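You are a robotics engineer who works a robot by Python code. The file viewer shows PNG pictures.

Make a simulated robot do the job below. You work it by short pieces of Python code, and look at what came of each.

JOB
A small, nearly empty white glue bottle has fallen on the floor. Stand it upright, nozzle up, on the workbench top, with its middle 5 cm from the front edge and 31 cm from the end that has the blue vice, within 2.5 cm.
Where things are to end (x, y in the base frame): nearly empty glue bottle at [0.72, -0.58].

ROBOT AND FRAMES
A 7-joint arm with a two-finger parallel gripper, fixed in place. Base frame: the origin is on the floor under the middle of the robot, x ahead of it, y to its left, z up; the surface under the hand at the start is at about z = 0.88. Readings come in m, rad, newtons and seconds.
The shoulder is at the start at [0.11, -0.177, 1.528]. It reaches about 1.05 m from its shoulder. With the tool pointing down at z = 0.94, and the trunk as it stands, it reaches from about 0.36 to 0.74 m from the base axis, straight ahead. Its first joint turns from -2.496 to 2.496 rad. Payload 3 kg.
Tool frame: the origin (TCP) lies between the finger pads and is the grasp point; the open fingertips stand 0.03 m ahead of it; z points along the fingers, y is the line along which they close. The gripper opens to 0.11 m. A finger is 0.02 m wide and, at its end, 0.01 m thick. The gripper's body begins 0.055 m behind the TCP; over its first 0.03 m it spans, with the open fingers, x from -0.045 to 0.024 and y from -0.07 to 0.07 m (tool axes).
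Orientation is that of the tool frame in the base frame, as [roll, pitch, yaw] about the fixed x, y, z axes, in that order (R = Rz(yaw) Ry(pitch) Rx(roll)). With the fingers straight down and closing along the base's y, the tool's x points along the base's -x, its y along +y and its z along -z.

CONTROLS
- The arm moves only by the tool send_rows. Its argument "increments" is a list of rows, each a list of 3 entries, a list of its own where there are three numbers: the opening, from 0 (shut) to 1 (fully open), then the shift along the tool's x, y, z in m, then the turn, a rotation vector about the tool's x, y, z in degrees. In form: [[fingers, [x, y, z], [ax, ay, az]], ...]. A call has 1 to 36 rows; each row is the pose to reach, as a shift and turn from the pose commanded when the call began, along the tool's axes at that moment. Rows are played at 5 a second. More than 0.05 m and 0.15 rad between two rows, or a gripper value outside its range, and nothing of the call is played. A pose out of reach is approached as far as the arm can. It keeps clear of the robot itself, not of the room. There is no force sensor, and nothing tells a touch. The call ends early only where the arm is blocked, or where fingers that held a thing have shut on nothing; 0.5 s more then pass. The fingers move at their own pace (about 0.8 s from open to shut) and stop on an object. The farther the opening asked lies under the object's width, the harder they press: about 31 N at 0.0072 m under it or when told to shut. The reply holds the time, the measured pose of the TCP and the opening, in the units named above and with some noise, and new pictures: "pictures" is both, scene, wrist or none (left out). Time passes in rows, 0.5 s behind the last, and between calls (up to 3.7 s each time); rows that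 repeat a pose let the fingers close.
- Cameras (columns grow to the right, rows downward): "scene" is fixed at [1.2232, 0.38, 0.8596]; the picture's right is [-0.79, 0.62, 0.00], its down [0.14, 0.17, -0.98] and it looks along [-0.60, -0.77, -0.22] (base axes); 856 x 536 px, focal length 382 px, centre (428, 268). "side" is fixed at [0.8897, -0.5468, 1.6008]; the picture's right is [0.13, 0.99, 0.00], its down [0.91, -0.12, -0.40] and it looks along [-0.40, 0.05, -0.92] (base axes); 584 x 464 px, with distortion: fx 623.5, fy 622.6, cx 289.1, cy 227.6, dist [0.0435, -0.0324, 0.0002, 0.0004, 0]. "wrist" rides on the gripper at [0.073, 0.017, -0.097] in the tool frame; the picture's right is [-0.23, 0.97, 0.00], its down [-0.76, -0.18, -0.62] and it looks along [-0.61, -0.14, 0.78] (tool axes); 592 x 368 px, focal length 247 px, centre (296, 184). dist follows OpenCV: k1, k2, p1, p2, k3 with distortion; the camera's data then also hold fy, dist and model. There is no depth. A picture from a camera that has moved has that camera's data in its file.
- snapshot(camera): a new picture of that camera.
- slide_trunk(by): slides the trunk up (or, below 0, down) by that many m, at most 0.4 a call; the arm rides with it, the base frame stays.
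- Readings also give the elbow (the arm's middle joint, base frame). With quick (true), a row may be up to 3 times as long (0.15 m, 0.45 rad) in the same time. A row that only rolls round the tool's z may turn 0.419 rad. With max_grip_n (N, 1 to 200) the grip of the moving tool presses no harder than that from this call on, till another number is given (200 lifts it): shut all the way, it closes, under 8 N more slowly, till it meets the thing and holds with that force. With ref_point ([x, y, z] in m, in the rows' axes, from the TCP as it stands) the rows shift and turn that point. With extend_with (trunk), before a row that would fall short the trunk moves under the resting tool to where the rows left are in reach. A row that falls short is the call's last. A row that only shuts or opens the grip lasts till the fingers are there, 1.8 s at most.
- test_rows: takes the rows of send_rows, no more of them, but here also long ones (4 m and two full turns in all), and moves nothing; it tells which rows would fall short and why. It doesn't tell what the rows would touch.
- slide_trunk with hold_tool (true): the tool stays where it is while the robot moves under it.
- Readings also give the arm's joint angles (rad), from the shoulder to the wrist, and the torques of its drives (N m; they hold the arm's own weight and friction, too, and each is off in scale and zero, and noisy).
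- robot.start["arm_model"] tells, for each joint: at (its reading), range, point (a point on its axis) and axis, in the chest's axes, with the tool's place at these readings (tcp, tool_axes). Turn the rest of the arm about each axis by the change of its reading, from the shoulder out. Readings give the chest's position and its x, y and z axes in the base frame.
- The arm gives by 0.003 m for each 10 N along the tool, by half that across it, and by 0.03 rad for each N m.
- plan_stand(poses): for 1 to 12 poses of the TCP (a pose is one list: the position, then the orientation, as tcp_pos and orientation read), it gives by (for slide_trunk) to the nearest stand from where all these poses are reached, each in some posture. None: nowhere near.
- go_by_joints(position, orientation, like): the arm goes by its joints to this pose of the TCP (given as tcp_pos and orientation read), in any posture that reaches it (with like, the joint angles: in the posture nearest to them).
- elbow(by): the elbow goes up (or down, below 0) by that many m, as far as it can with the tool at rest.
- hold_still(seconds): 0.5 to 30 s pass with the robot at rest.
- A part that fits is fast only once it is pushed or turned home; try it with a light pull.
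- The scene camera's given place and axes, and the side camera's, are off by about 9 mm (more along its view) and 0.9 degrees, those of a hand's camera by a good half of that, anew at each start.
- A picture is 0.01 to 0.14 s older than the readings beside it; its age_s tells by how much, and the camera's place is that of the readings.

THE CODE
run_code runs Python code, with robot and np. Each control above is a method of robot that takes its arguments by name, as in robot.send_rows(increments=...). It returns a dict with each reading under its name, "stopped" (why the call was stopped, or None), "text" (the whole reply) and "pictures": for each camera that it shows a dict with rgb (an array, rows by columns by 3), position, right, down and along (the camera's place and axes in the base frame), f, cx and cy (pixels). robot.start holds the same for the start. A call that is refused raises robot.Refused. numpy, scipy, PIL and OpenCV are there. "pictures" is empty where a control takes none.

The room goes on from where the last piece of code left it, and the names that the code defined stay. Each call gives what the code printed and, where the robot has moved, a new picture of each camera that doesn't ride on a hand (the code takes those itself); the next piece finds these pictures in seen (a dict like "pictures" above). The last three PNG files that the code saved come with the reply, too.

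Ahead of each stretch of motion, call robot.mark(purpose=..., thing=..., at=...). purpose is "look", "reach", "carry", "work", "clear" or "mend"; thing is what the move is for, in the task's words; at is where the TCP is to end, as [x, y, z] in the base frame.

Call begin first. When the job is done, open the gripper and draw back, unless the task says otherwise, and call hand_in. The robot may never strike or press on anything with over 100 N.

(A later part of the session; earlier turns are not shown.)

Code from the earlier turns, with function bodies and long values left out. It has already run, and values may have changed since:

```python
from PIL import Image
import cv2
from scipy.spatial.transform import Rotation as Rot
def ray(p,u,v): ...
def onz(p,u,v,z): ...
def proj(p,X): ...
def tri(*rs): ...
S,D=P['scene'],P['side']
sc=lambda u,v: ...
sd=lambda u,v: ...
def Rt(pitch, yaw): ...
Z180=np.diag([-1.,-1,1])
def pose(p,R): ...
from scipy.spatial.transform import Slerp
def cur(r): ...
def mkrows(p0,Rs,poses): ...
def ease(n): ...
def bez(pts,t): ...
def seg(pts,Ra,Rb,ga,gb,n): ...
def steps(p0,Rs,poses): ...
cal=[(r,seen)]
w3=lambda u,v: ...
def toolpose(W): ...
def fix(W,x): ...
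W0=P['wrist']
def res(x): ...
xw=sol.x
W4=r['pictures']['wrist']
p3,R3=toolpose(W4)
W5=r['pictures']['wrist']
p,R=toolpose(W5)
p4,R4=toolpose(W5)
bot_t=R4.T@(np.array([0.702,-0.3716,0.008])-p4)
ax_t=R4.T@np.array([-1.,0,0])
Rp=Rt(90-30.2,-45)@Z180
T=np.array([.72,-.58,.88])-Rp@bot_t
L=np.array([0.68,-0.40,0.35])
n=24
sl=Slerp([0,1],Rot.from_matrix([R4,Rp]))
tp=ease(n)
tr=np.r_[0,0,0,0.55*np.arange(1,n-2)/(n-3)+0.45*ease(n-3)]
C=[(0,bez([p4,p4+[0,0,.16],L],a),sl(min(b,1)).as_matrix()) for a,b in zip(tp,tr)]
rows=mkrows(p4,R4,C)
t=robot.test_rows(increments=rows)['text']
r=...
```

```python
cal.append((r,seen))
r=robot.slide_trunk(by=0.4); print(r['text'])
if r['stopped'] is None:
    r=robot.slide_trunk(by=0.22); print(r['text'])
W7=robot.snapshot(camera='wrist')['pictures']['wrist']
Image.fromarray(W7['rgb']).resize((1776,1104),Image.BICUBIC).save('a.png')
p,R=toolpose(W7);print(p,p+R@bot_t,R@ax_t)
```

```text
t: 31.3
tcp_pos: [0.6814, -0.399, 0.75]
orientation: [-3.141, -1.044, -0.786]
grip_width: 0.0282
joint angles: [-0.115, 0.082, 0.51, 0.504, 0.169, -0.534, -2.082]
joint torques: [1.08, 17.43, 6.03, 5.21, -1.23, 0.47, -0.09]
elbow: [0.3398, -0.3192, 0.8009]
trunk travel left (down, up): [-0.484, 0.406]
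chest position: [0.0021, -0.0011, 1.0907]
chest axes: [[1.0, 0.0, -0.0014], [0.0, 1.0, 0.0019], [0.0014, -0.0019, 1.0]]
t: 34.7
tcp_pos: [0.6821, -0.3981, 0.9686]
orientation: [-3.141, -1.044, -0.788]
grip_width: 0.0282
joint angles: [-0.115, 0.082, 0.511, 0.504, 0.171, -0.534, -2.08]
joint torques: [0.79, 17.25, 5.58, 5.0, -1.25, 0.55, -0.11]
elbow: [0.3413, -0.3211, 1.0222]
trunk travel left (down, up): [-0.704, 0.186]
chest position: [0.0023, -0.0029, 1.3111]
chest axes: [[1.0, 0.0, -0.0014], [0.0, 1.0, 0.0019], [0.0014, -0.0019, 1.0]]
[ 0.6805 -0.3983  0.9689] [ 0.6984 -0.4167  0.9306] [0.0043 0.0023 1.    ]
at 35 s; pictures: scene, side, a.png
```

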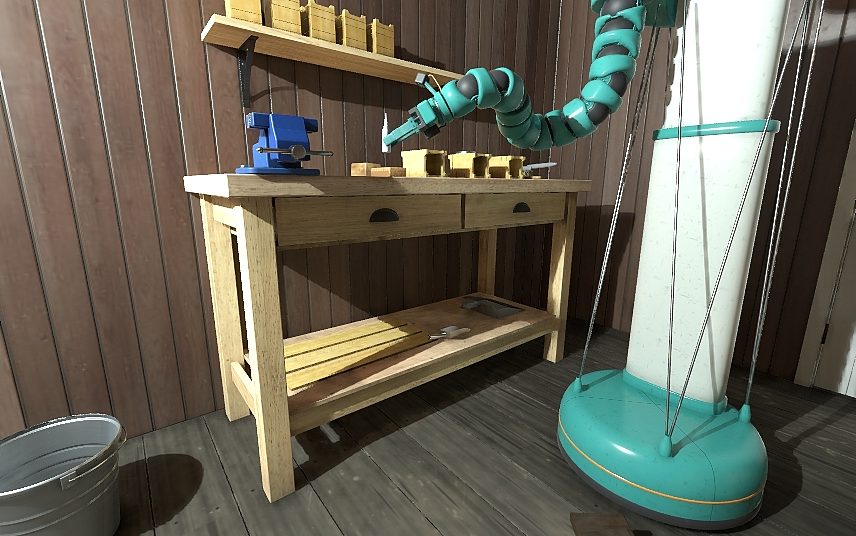

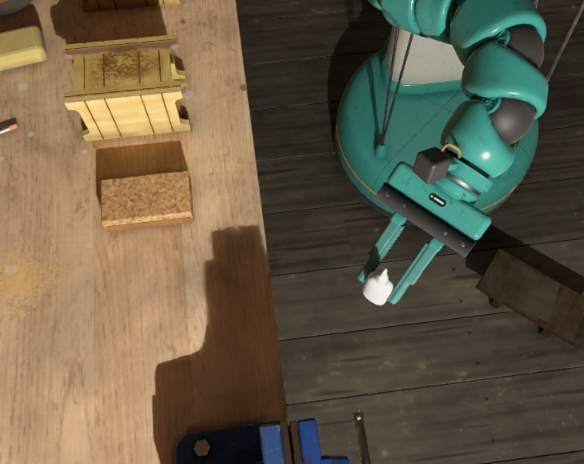

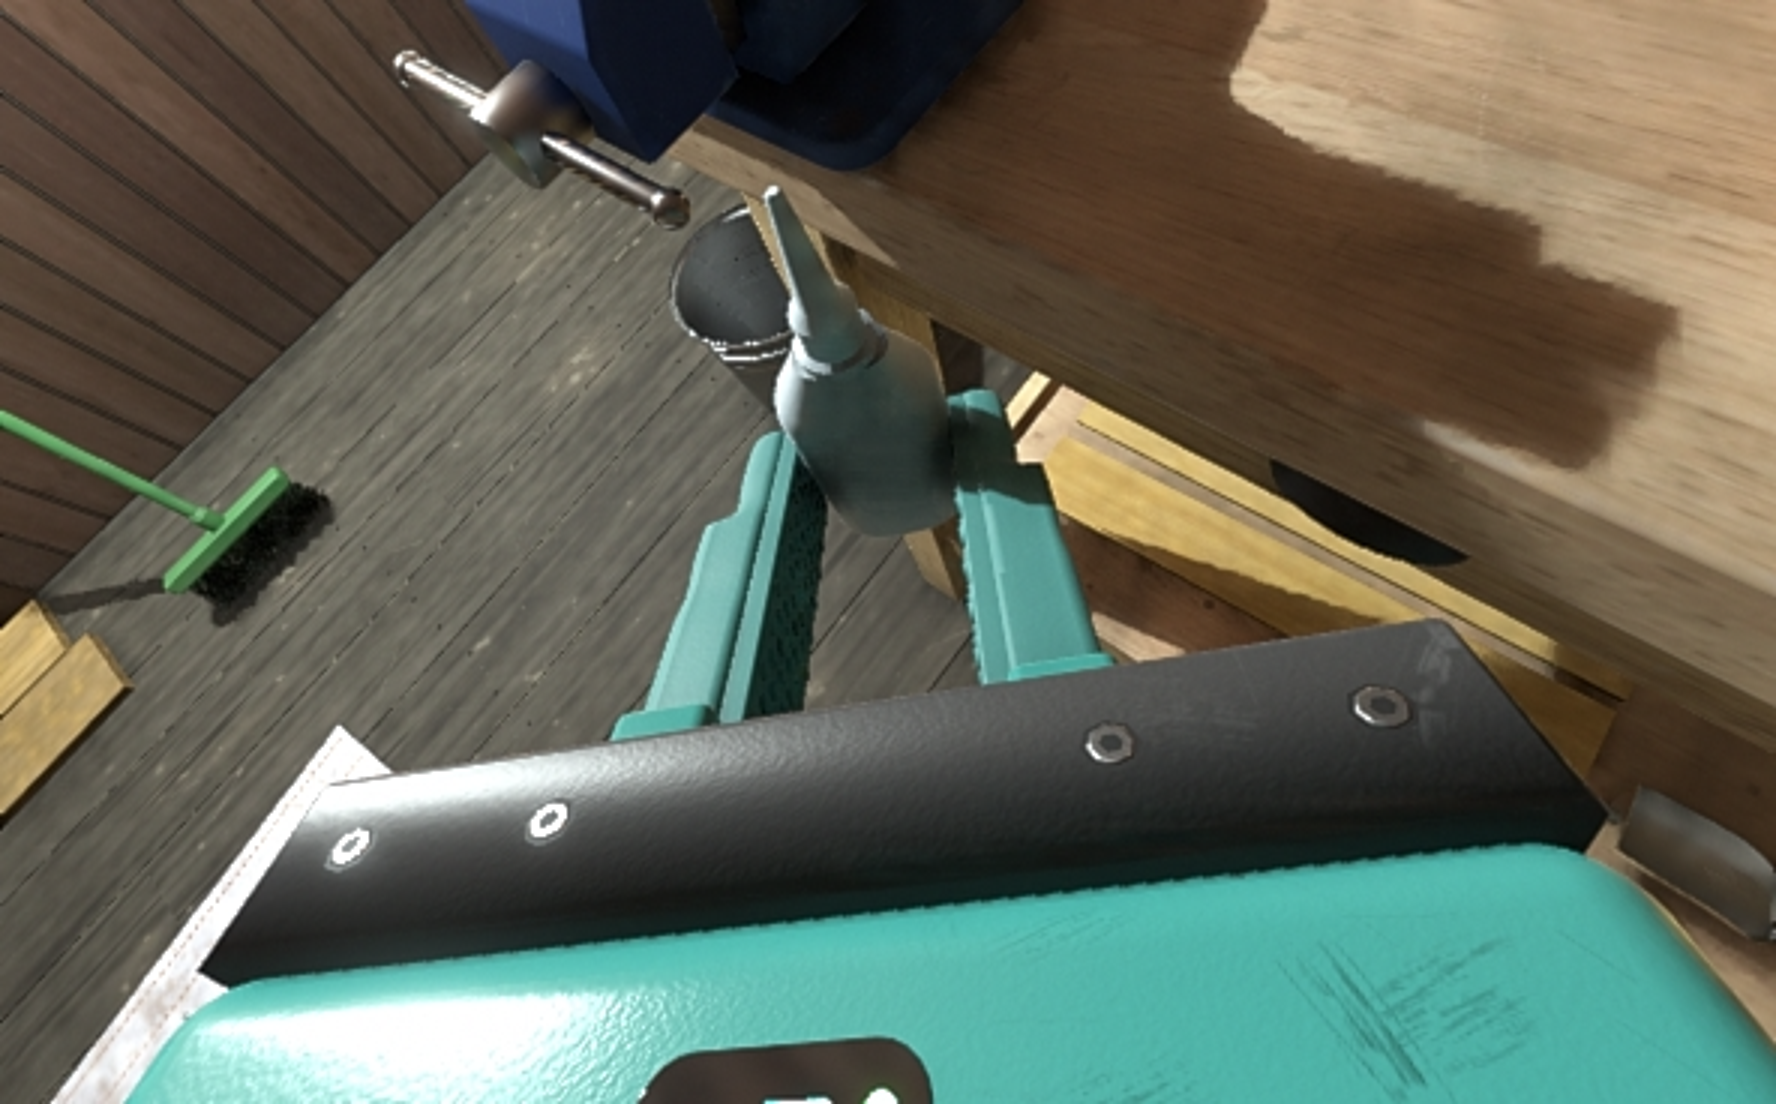

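```python
cal.append((r,seen)); seen7=seen
F0,F7=fix(W0,xw),fix(W7,xw)
for z in (.87,.88,.89):
    print(z,[onz(F0,*w3(*a),z) for a in [(1128,0),(1142,655)]],[onz(F7,*w3(*a),z) for a in [(1420,440),(1776,603)]])
im=np.array(Image.fromarray(W7['rgb']).resize((1776,1104),Image.BICUBIC))
for x in np.arange(.55,1.04,.02):
    u=(proj(F7,[x,-.53,.88])+.5)*3-.5; cv2.circle(im,(int(u[0]),int(u[1])),2,(255,0,0),-1)
u=(proj(F7,[.72,-.58,.88])+.5)*3-.5; cv2.circle(im,(int(u[0]),int(u[1])),5,(0,255,0),-1)
for h in (0,.048,.09):
    u=(proj(F7,p+R@(bot_t+h*ax_t))+.5)*3-.5; cv2.circle(im,(int(u[0]),int(u[1])),3,(255,0,255),-1)
    print(h,proj(S,p+R@(bot_t+h*ax_t)),proj(D,p+R@(bot_t+h*ax_t)))
Image.fromarray(im).save('a.png')
Image.fromarray(seen['scene']['rgb']).crop((320,100,440,200)).resize((1200,1000),Image.BICUBIC).save('b.png')
```

```text
0.87 [array([ 0.4029, -0.5274,  0.87  ]), array([ 0.6788, -0.5275,  0.87  ])] [array([ 0.6105, -0.5315,  0.87  ]), array([ 0.5252, -0.5314,  0.87  ])]
0.88 [array([ 0.4021, -0.5299,  0.88  ]), array([ 0.6676, -0.53  ,  0.88  ])] [array([ 0.6116, -0.5243,  0.88  ]), array([ 0.5303, -0.5242,  0.88  ])]
0.89 [array([ 0.4013, -0.5323,  0.89  ]), array([ 0.6565, -0.5324,  0.89  ])] [array([ 0.6127, -0.517 ,  0.89  ]), array([ 0.5354, -0.5169,  0.89  ])]
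0 [394.1656 150.8678] [381.8833 297.863 ]
0.048 [393.7196 129.5997] [388.272  284.4274]
0.09 [393.3204 110.567 ] [394.6185 271.0937]
at 35 s; pictures: a.png, b.png
```

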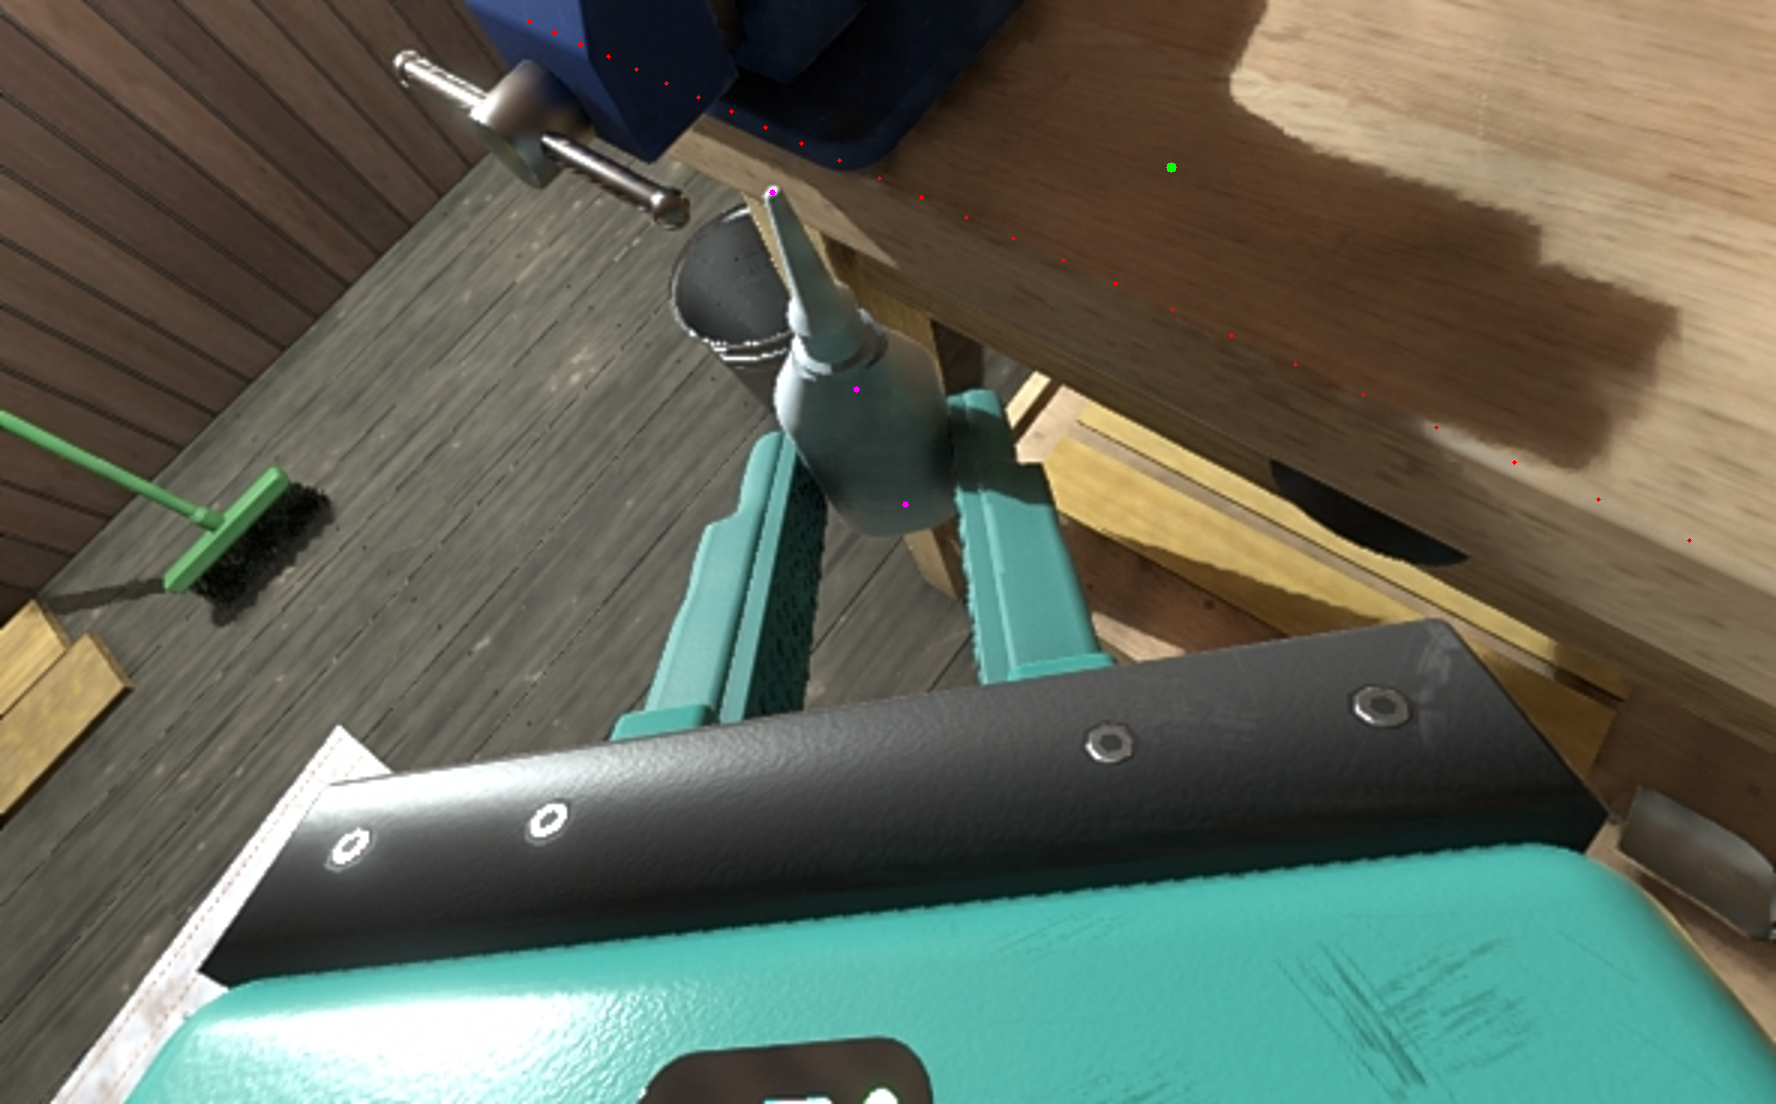

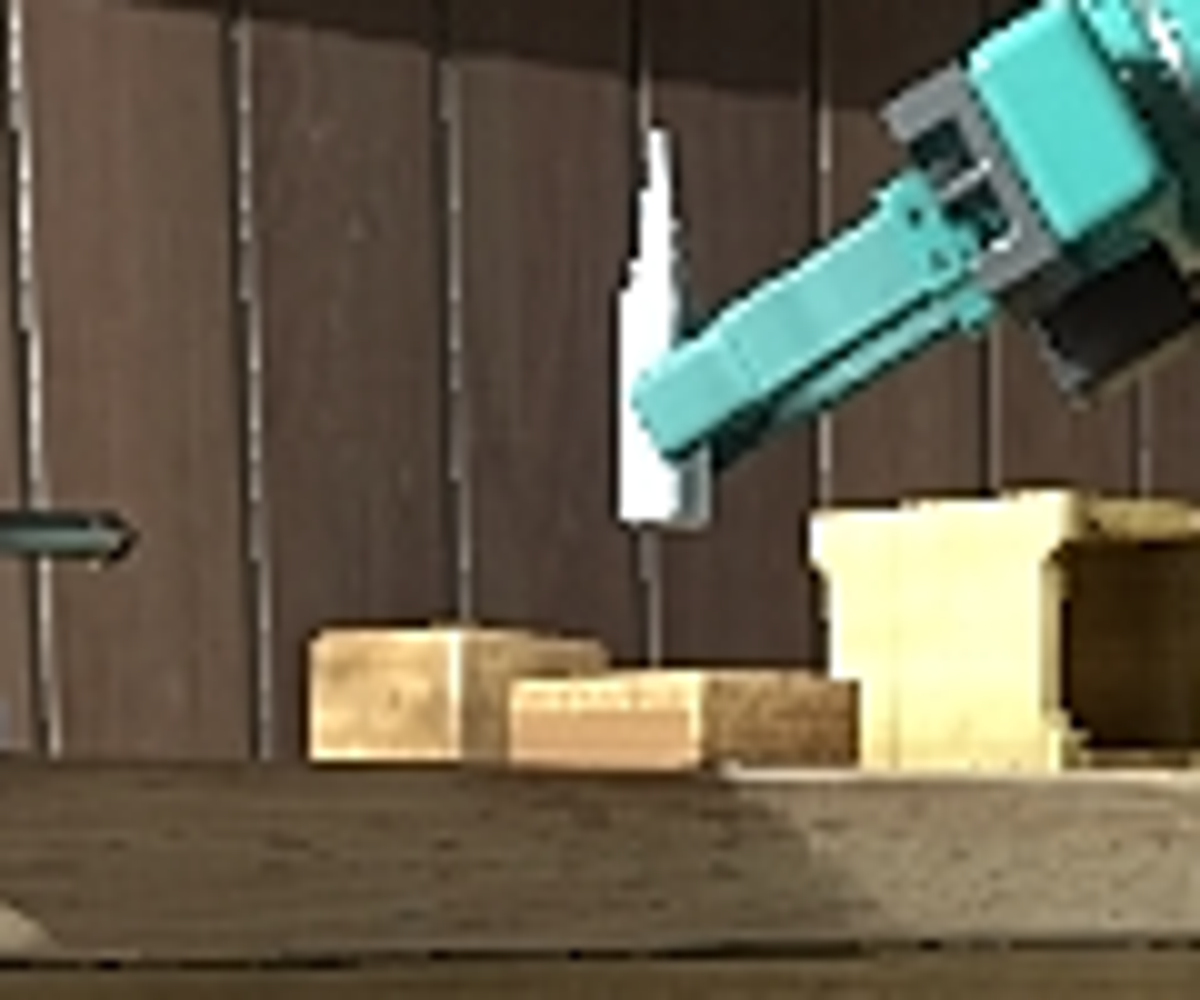

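```python
p7,R7=toolpose(W7)
a=R7@ax_t; Rp2=Rot.from_rotvec(np.cross(a,[0,0,1])).as_matrix()@R7
H=np.array([.72,-.58,.893])-Rp2@bot_t
C=seg([p7,[H[0],H[1]+0.01,p7[2]],H],R7,Rp2,0,0,10)
print(steps(p7,R7,C))
rows=mkrows(p7,R7,C)
t=robot.test_rows(increments=rows)['text'];print(t)
if t.startswith('every row'):
    r=robot.send_rows(increments=rows,pictures='wrist');print(r['text'])
    W8=r['pictures']['wrist']
    Image.fromarray(W8['rgb']).resize((1776,1104),Image.BICUBIC).save('a.png')
    p,R=toolpose(W8);print(p,p+R@bot_t,R@ax_t)
    S8=robot.snapshot(camera='scene')['pictures']['scene']
    Image.fromarray(S8['rgb']).crop((310,115,400,195)).resize((1080,960),Image.BICUBIC).save('b.png')
```

```text
(np.float64(0.027457622722745986), 0.0006465692766607756)
every row is in reach
t: 37.8
tcp_pos: [0.7027, -0.5626, 0.9329]
orientation: [-3.141, -1.045, -0.789]
grip_width: 0.0282
joint angles: [-0.054, 0.133, 0.499, 0.344, 0.264, -0.347, -2.377]
joint torques: [1.12, 18.74, 8.47, 5.64, -0.73, 0.69, -0.06]
elbow: [0.3484, -0.3709, 1.0131]
joints allow a turn about the tool's z of: [6.109, -0.698]
trunk travel left (down, up): [-0.704, 0.186]
chest position: [0.0023, -0.0033, 1.3115]
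chest axes: [[1.0, 0.0, -0.0015], [0.0, 1.0, 0.0023], [0.0015, -0.0023, 1.0]]
[ 0.7019 -0.5621  0.932 ] [ 0.72   -0.5805  0.8938] [0.0027 0.0039 1.    ]
at 38 s; pictures: scene, side, a.png, b.png
```

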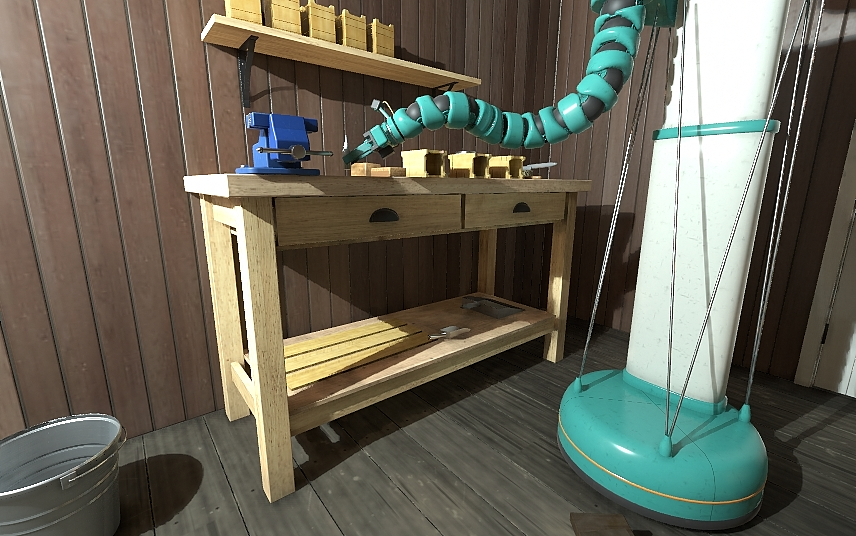

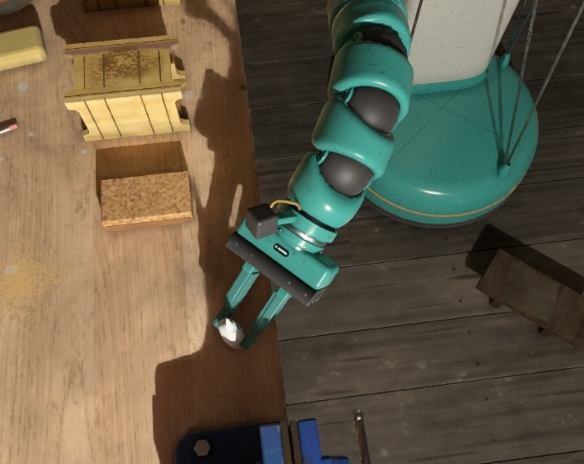

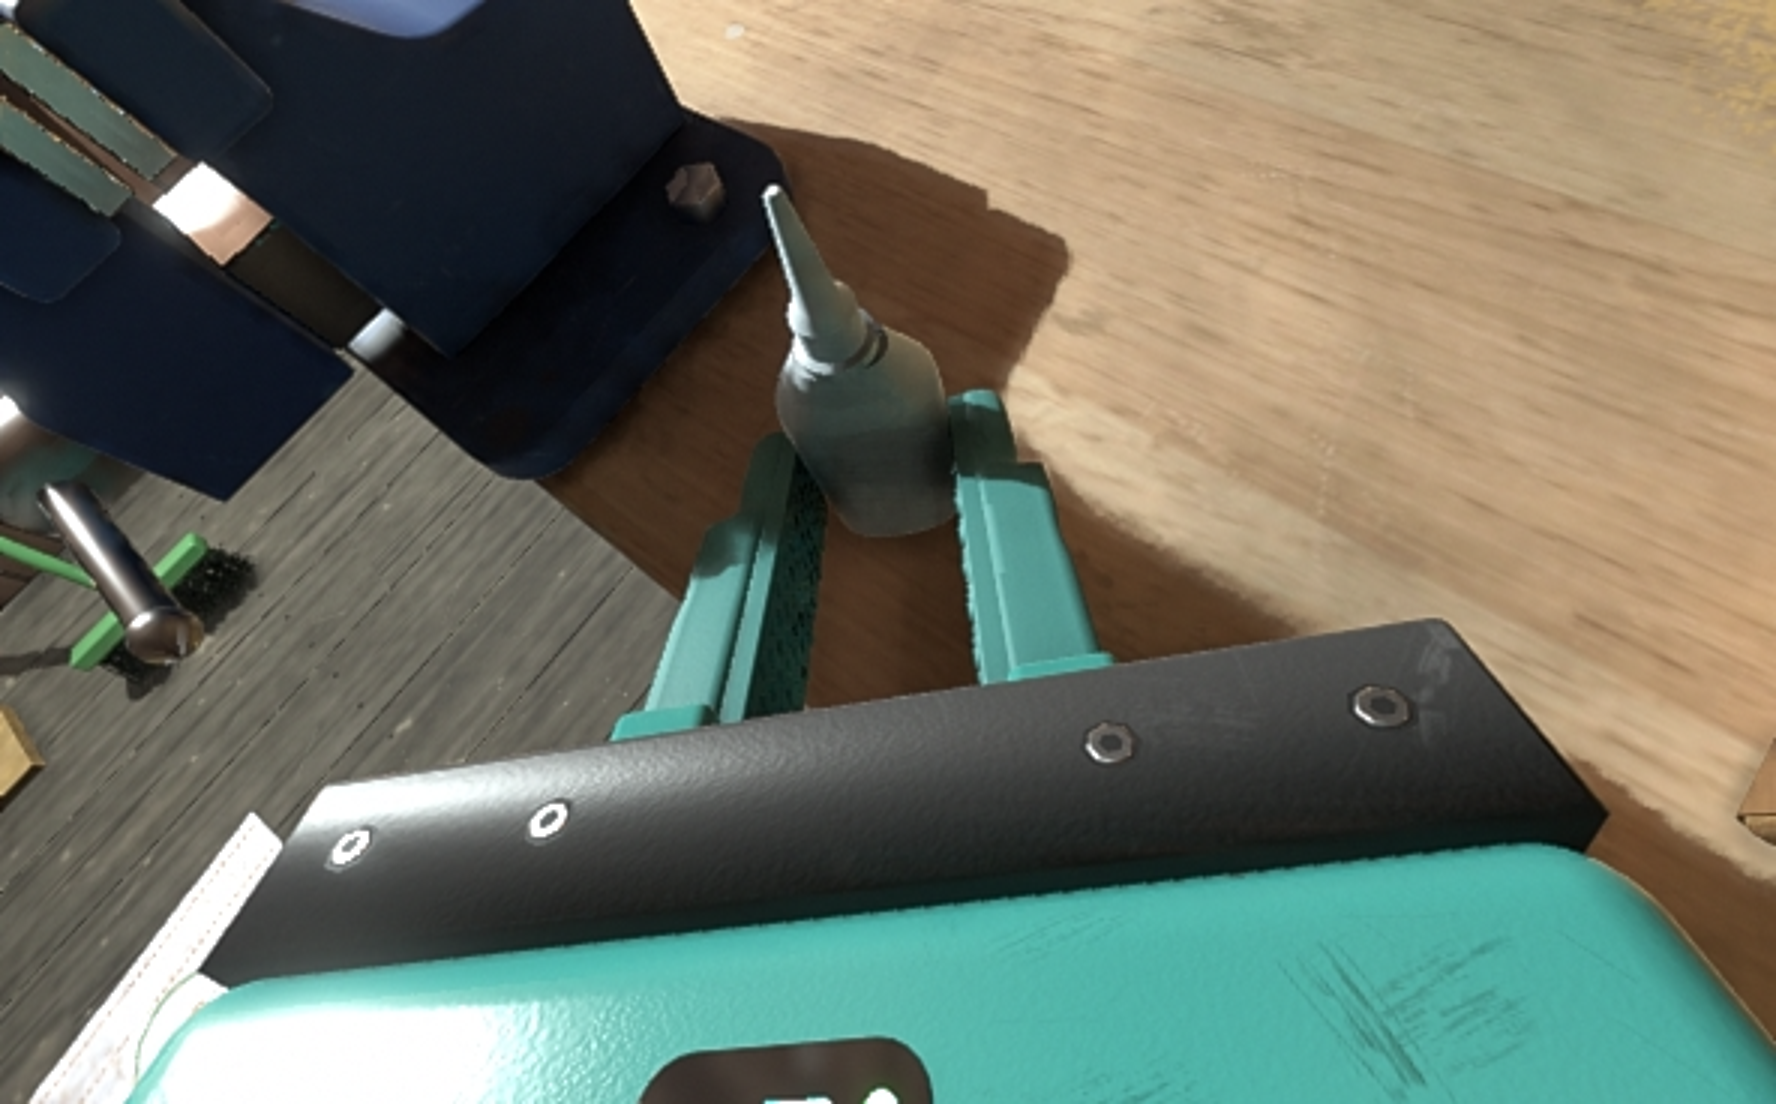

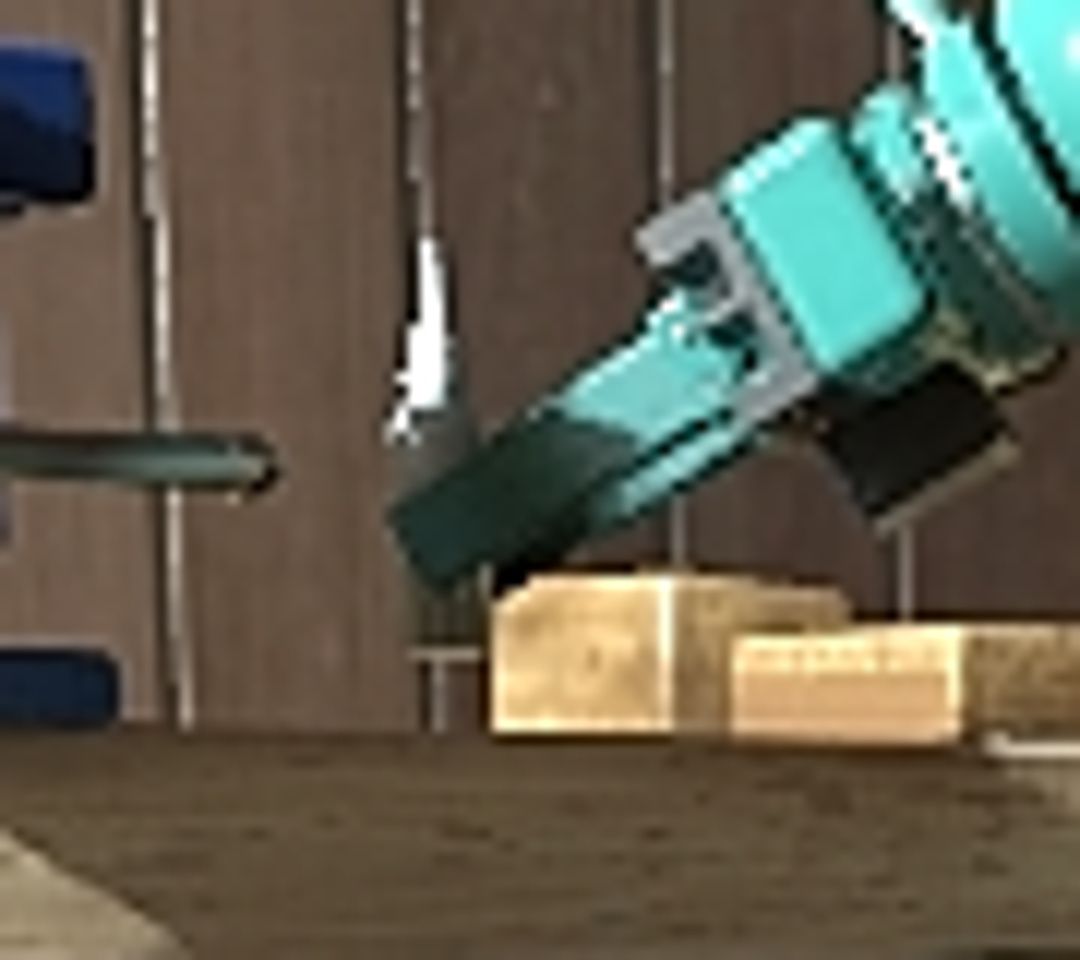

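```python
def ortho(F,z,xs,ys):
    X,Y=np.meshgrid(xs,ys);Q=np.stack([X,Y,np.full_like(X,z)],-1)-F['position']
    d=Q@F['along'];u=F['cx']+F['f']*(Q@F['right'])/d;v=F['cy']+F['f']*(Q@F['down'])/d
    return cv2.remap(cv2.cvtColor(F['rgb'],cv2.COLOR_RGB2GRAY).astype(np.float32),u.astype(np.float32),v.astype(np.float32),cv2.INTER_CUBIC)
xs=np.arange(.62,.715,.0005);ys=np.arange(-.67,-.605,.0005)
hp=lambda a:cv2.GaussianBlur(a,(0,0),1.5)-cv2.GaussianBlur(a,(0,0),10)
for x in (np.zeros(6),xw):
    Fa,Fb=fix(W7,x),fix(W8,x)
    sc_=[(round(float(np.corrcoef(hp(ortho(Fa,z,xs,ys)).ravel(),hp(ortho(Fb,z,xs,ys)).ravel())[0,1]),3),round(float(z),4)) for z in np.arange(.865,.89,.0005)]
    print(sorted(sc_)[-3:])
    print([onz(Fb,*w3(*a),.877) for a in [(540,485),(675,598)]])
ims=np.mean([robot.snapshot(camera='scene')['pictures']['scene']['rgb'].astype(float) for i in range(4)],0)
for v in range(165,180): print(v,ims[v,341:343].mean(0).round(),ims[v,348:350].mean(0).round(),ims[v,353:360].mean(0).round())
print(proj(S,[.72,-.58,.894]),proj(S,[.72,-.58,.877]),proj(S,[.746,-.53,.877]))
```

```text
[(0.798, 0.8725), (0.799, 0.8715), (0.805, 0.872)]
[array([ 0.8197, -0.5302,  0.877 ]), array([ 0.7617, -0.5297,  0.877 ])]
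[(0.813, 0.8775), (0.823, 0.8785), (0.826, 0.878)]
[array([ 0.8206, -0.531 ,  0.877 ]), array([ 0.7617, -0.5306,  0.877 ])]
165 [100.  82.  66.] [53. 49. 35.] [228. 188. 126.]
166 [99. 81. 64.] [54. 49. 36.] [209. 169. 108.]
167 [99. 81. 64.] [54. 48. 34.] [219. 180. 119.]
168 [101.  82.  66.] [48. 39. 23.] [228. 190. 130.]
169 [102.  82.  66.] [141. 127. 111.] [225. 187. 126.]
170 [102.  82.  66.] [64. 48. 32.] [227. 189. 129.]
171 [100.  80.  64.] [74. 56. 43.] [240. 203. 142.]
172 [100.  80.  64.] [75. 57. 44.] [238. 200. 138.]
173 [100.  80.  64.] [72. 53. 40.] [225. 186. 124.]
174 [99. 80. 63.] [73. 55. 42.] [231. 193. 133.]
175 [99. 80. 63.] [75. 58. 43.] [253. 232. 181.]
176 [74. 57. 39.] [78. 62. 46.] [53. 32.  1.]
177 [81. 64. 45.] [86. 70. 51.] [87. 70. 48.]
178 [85. 68. 48.] [89. 73. 52.] [87. 71. 50.]
179 [95. 79. 58.] [93. 77. 55.] [92. 76. 54.]
[354.3477 168.3506] [354.6146 174.8371] [354.6728 174.4744]
at 38 s; pictures: none, as the robot has not moved
```

```python
p8,R8=toolpose(W8); r8=r
a=R8@ax_t; Rp3=Rot.from_rotvec(0.6*np.cross(a,[0,0,1])).as_matrix()@R8
T=np.array([.72,-.5805,.8768])-Rp3@bot_t
C=[(0,p8+(T-p8)*k,Rp3) for k in (.25,.52,.74,.89,.96,1)]
robot.mark(purpose='carry',thing='glue bottle',at=[float(v) for v in T])
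r=robot.send_rows(increments=mkrows(p8,R8,C),pictures='both');print(r['text'])
W9=r['pictures']['wrist']
Image.fromarray(W9['rgb']).resize((1776,1104),Image.BICUBIC).save('a.png')
p,R=toolpose(W9);print(p,p+R@bot_t,R@ax_t)
ims=np.mean([robot.snapshot(camera='scene')['pictures']['scene']['rgb'].astype(float) for i in range(4)],0)
for v in range(170,180): print(v,ims[v,341:352,0].round())
Image.fromarray(ims.astype(np.uint8)).crop((310,115,400,195)).resize((1080,960),Image.BICUBIC).save('b.png')
```

```text
t: 39.4
tcp_pos: [0.7042, -0.561, 0.9156]
orientation: [-3.141, -1.045, -0.789]
grip_width: 0.0282
joint angles: [-0.073, 0.129, 0.49, 0.33, 0.237, -0.33, -2.363]
joint torques: [0.55, 18.44, 8.74, 6.83, -0.8, 0.73, -0.05]
elbow: [0.3474, -0.3702, 1.0054]
joints allow a turn about the tool's z of: [6.109, -0.698]
trunk travel left (down, up): [-0.704, 0.186]
chest position: [0.0024, -0.0033, 1.3115]
chest axes: [[1.0, 0.0, -0.0015], [0.0, 1.0, 0.0023], [0.0015, -0.0023, 1.0]]
[ 0.7021 -0.5613  0.915 ] [ 0.7202 -0.5797  0.8768] [0.0026 0.0032 1.    ]
170 [101. 106.  73.  36.  35.  40.  36.  45.  46.  74.  12.]
171 [100. 104.  75.  40.  34.  38.  34.  44.  43.  52. 192.]
172 [ 99. 104.  81.  41.  36.  38.  36.  41.  42.  45. 255.]
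173 [ 98. 103.  81.  35.  37.  40.  37.  41.  43.  41. 232.]
174 [101. 103.  82.  35.  38.  40.  38.  39.  43.  40. 238.]
175 [ 99. 102.  87.  34.  34.  34.  42.  53.  52.  42. 235.]
176 [75. 71. 73. 81. 86. 86. 83. 82. 81. 75. 61.]
177 [82. 79. 76. 82. 82. 82. 82. 83. 83. 84. 82.]
178 [84. 84. 82. 84. 83. 83. 86. 87. 88. 86. 87.]
179 [94. 95. 94. 93. 91. 91. 92. 92. 92. 91. 91.]
at 39 s; pictures: scene, side, a.png, b.png
```

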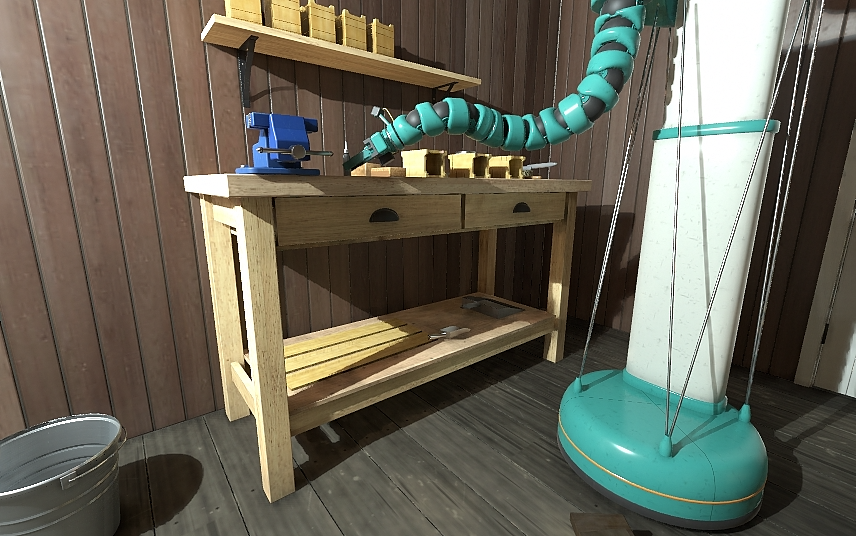

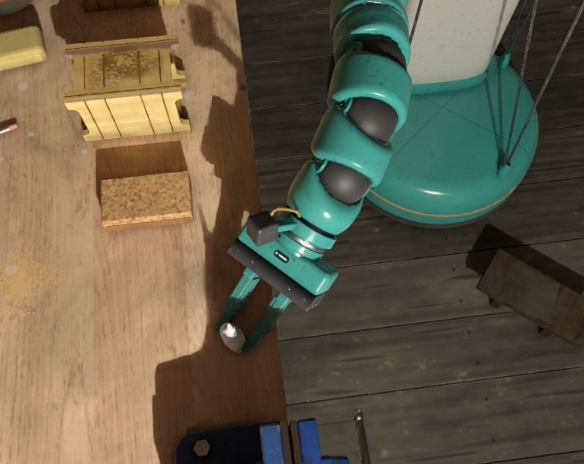

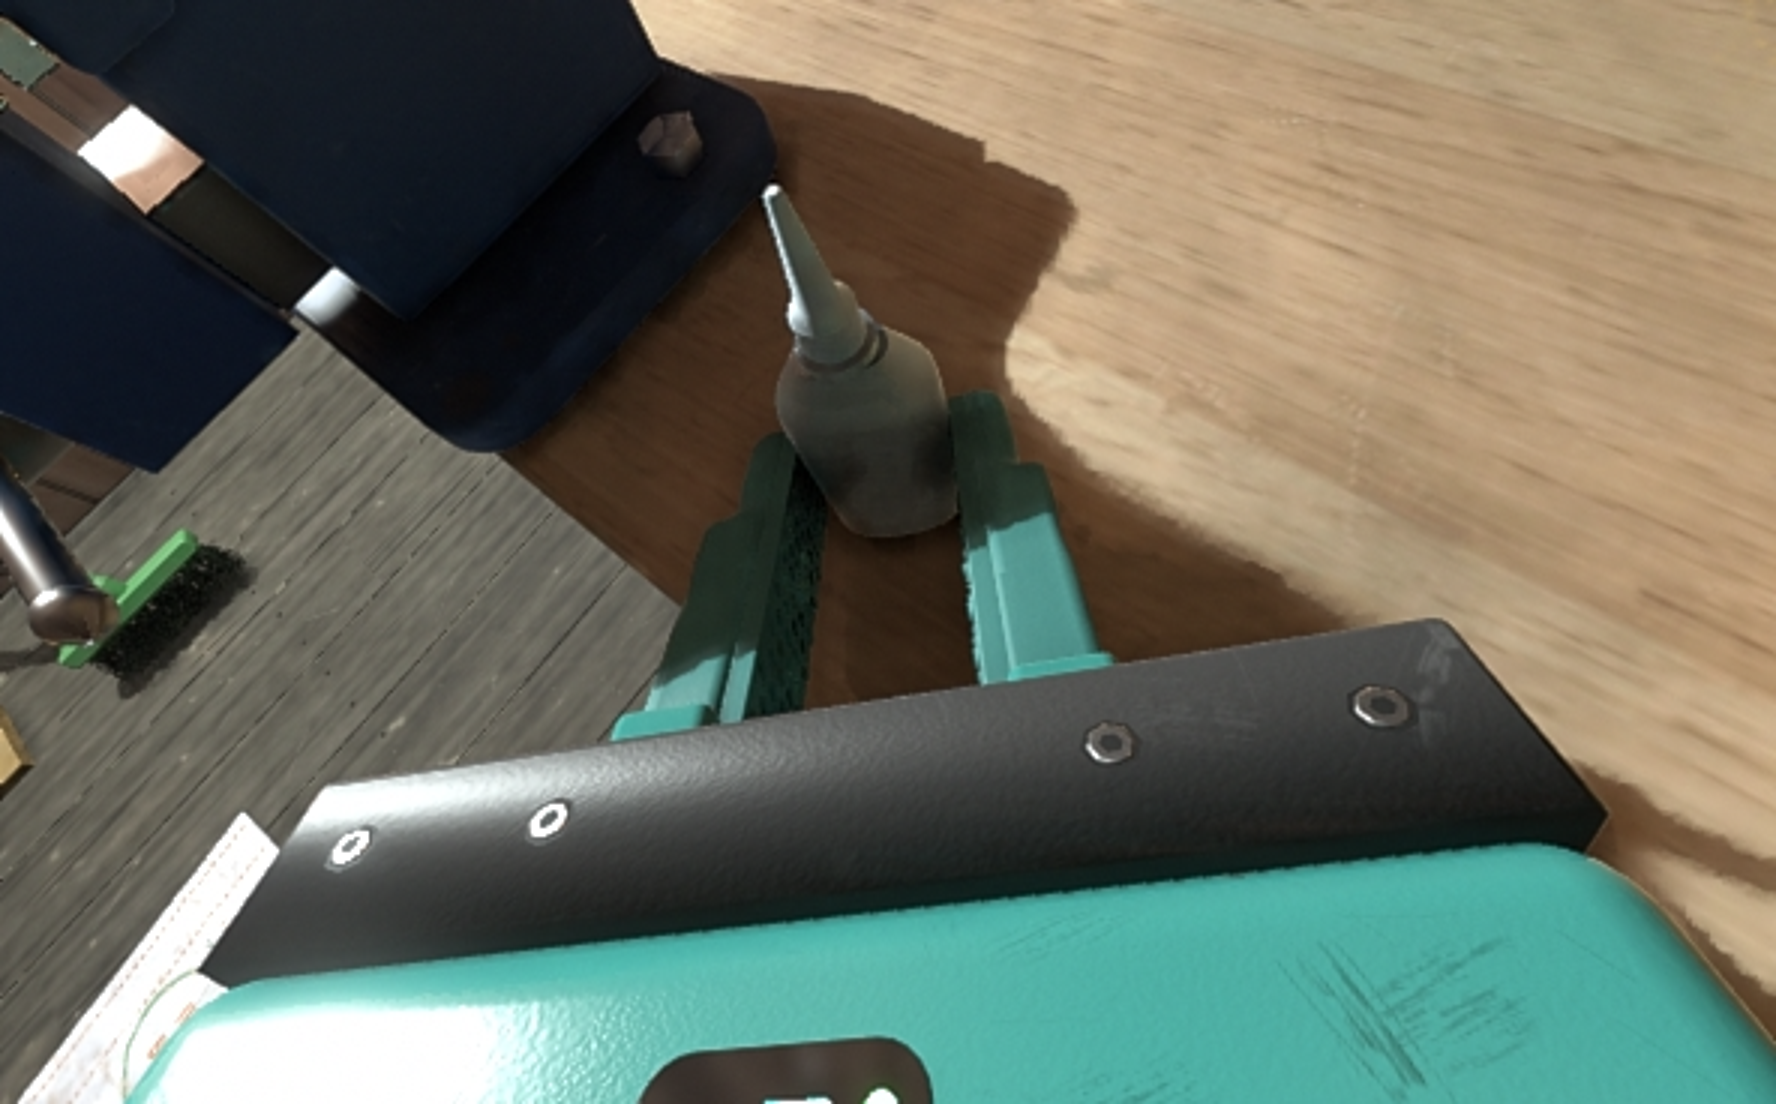

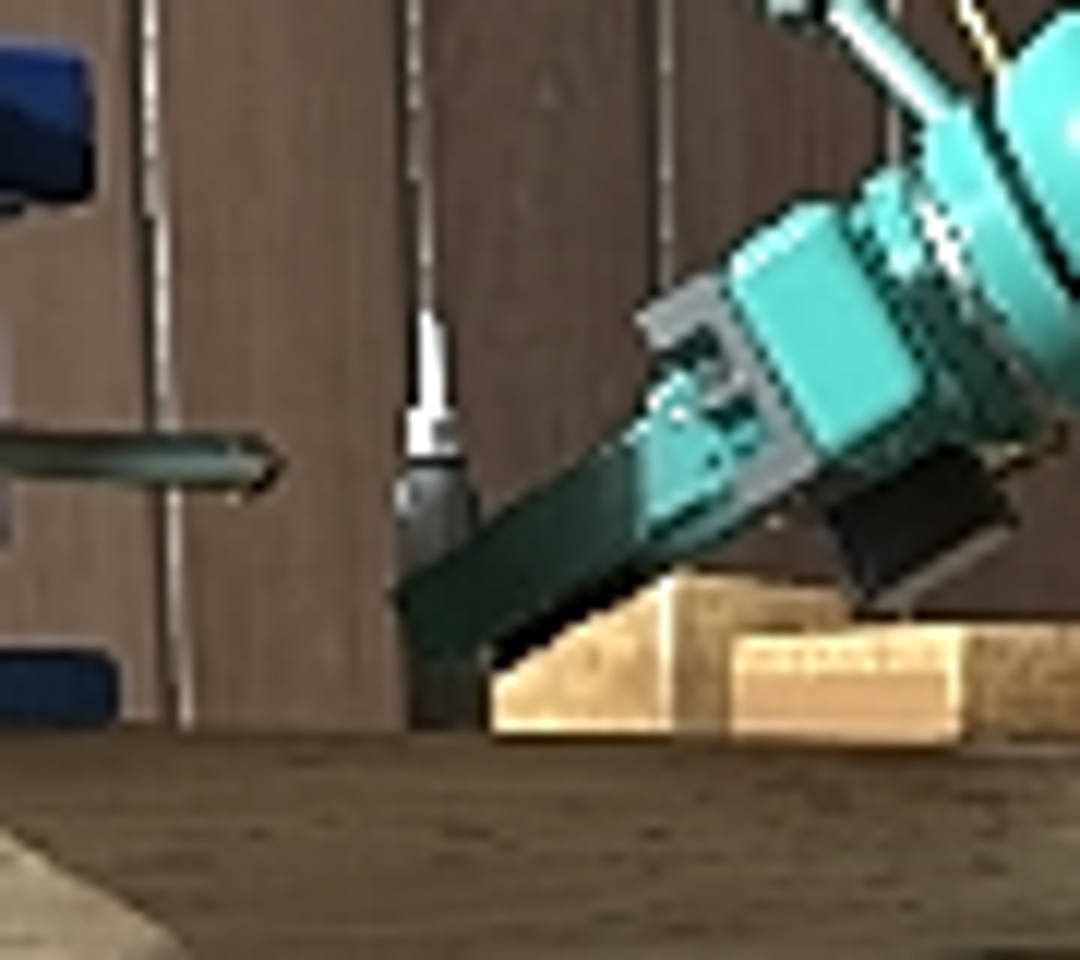

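```python
p9,R9=toolpose(W9)
q=p9-[0,0,0.001]
back=q-R9[:,2]*0.14+[0,0,0.02]
robot.mark(purpose='clear',thing='glue bottle',at=[float(v) for v in back])
r=robot.send_rows(increments=mkrows(p9,R9,[(0,q,R9),(0.29,q,R9),(0.5,q,R9)]),pictures='wrist');print(r['text'])
W10=r['pictures']['wrist']
Image.fromarray(W10['rgb']).resize((1776,1104),Image.BICUBIC).save('a.png')
```

```text
t: 40.4
tcp_pos: [0.7031, -0.561, 0.9136]
orientation: [-3.13, -1.043, -0.794]
grip_width: 0.0549
joint angles: [-0.073, 0.129, 0.489, 0.33, 0.237, -0.328, -2.361]
joint torques: [1.03, 17.78, 8.9, 6.3, -0.68, 0.72, -0.02]
elbow: [0.3446, -0.3673, 1.0038]
joints allow a turn about the tool's z of: [6.109, -0.698]
trunk travel left (down, up): [-0.704, 0.186]
chest position: [0.0024, -0.0033, 1.3115]
chest axes: [[1.0, 0.0, -0.0015], [0.0, 1.0, 0.0023], [0.0015, -0.0023, 1.0]]
at 40 s; pictures: scene, side, a.png
```

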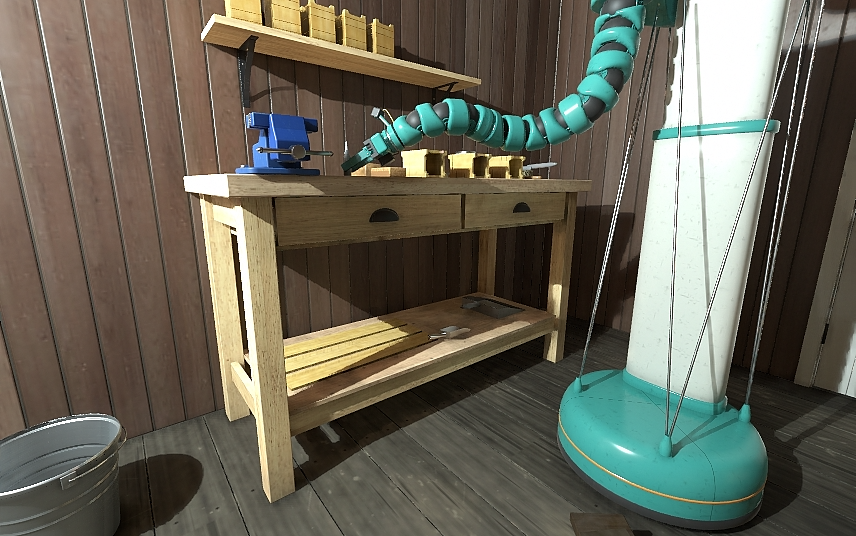

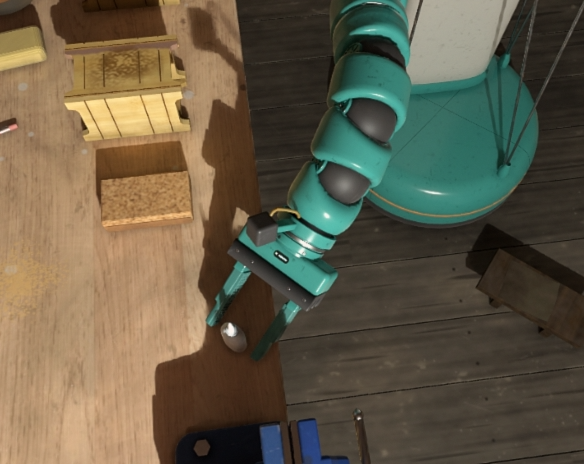

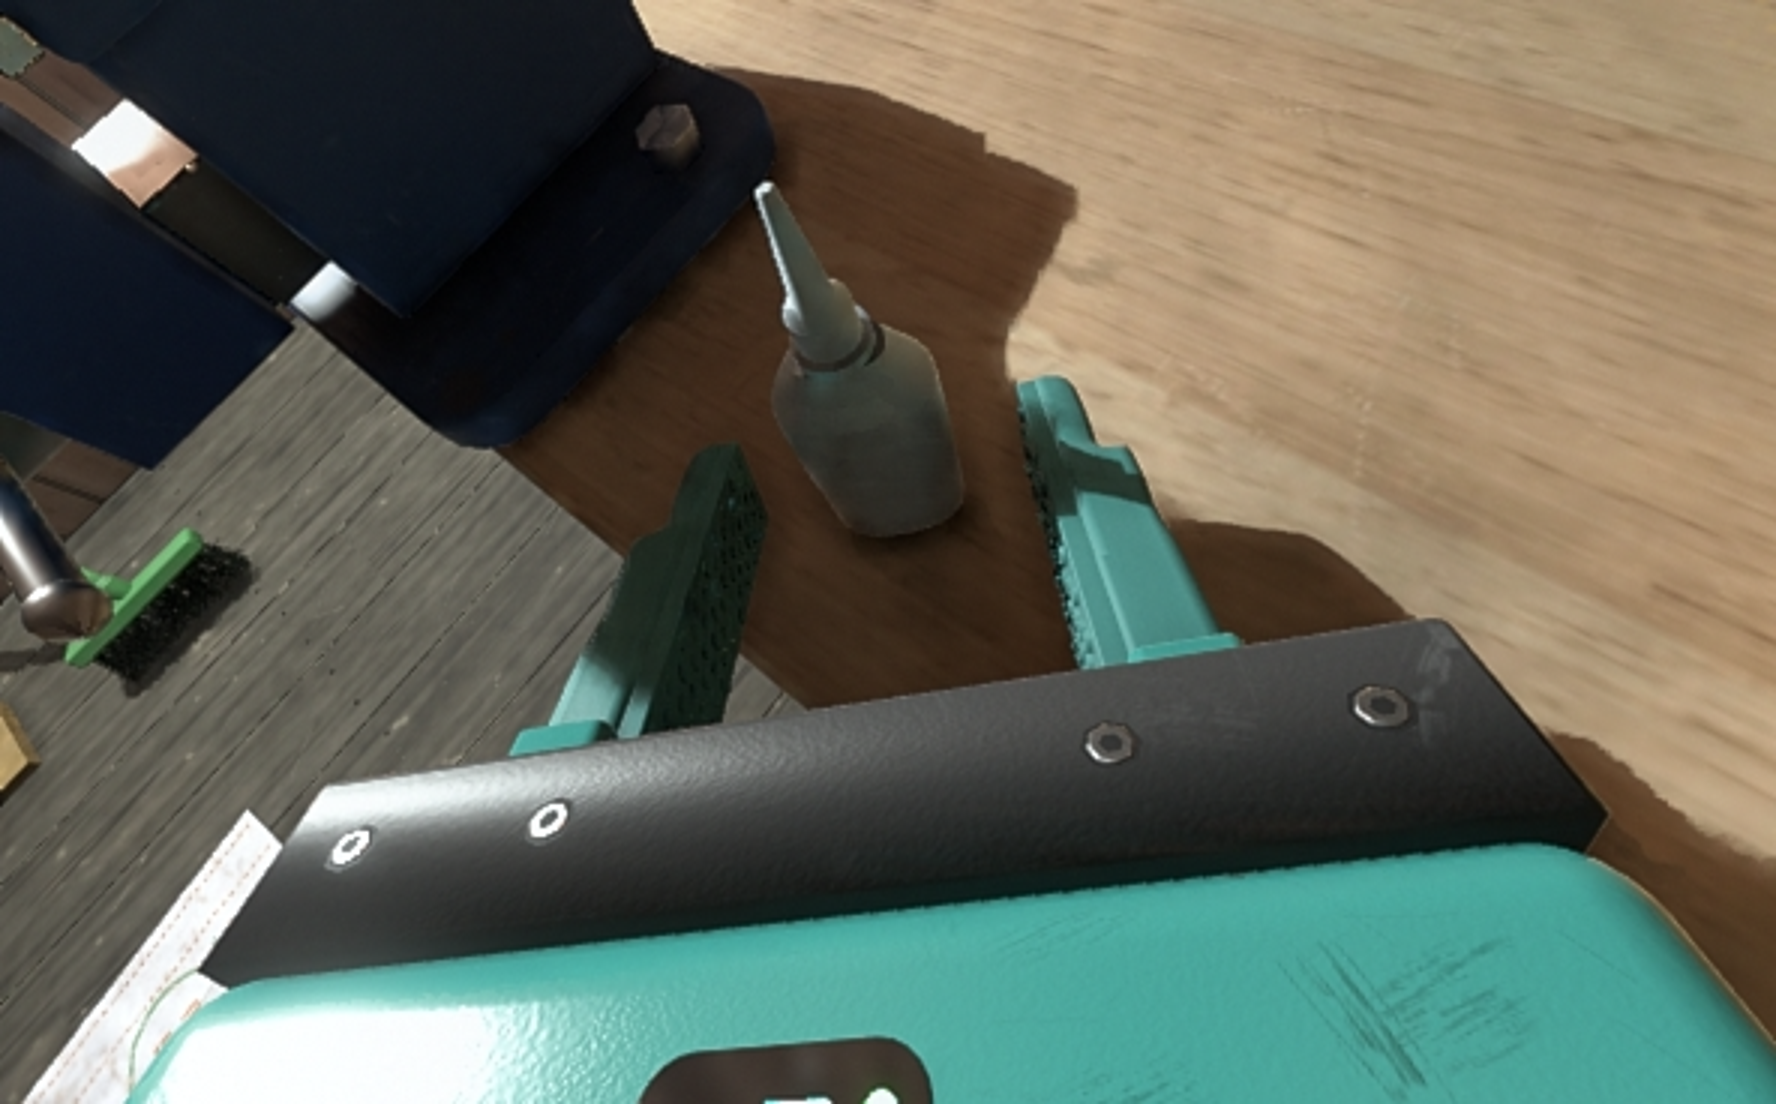

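```python
p10,R10=toolpose(W10)
C=seg([p10,back],R10,R10,.5,1,7)
C=[(min(g,1),p,R) for g,p,R in C]
rows=mkrows(p10,R10,C)
t=robot.test_rows(increments=rows)['text'];print(t)
if t.startswith('every row'):
    r=robot.send_rows(increments=rows,pictures='both');print(r['text'])
    W11=r['pictures']['wrist'];F=fix(W11,xw)
    im=np.array(Image.fromarray(W11['rgb']).resize((1776,1104),Image.BICUBIC))
    for X in ([.72,-.58,.876],[.72,-.58,.966]):
        u=(proj(F,X)+.5)*3-.5; cv2.circle(im,(int(u[0]),int(u[1])),4,(255,0,0),-1)
    Image.fromarray(im).save('a.png')
    Image.fromarray(r['pictures']['scene']['rgb']).crop((180,90,460,210)).resize((1400,600),Image.BICUBIC).save('b.png')
    def ony(p,u,v,y):
        o,d=ray(p,u,v);return o+d*(y-o[1])/d[1]
    print('corner',ony(S,228,176,-.53),'bottle',ony(S,347,175,-.58))
```

```text
every row is in reach
t: 42.2
tcp_pos: [0.6161, -0.4742, 1.0054]
orientation: [-3.13, -1.043, -0.792]
grip_width: 0.1099
joint angles: [0.291, 0.084, 0.511, 0.581, 0.375, -0.534, -2.197]
joint torques: [0.49, 16.52, 3.43, 5.47, -1.15, 0.49, -0.14]
elbow: [0.2801, -0.3831, 1.0381]
joints allow a turn about the tool's z of: [6.283, -0.873]
trunk travel left (down, up): [-0.704, 0.186]
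chest position: [0.0019, -0.003, 1.311]
chest axes: [[1.0, 0.0, -0.0011], [0.0, 1.0, 0.0021], [0.0011, -0.0021, 1.0]]
corner [ 1.0418 -0.53    0.8708] bottle [ 0.7426 -0.58    0.8764]
at 42 s; pictures: scene, side, a.png, b.png
```

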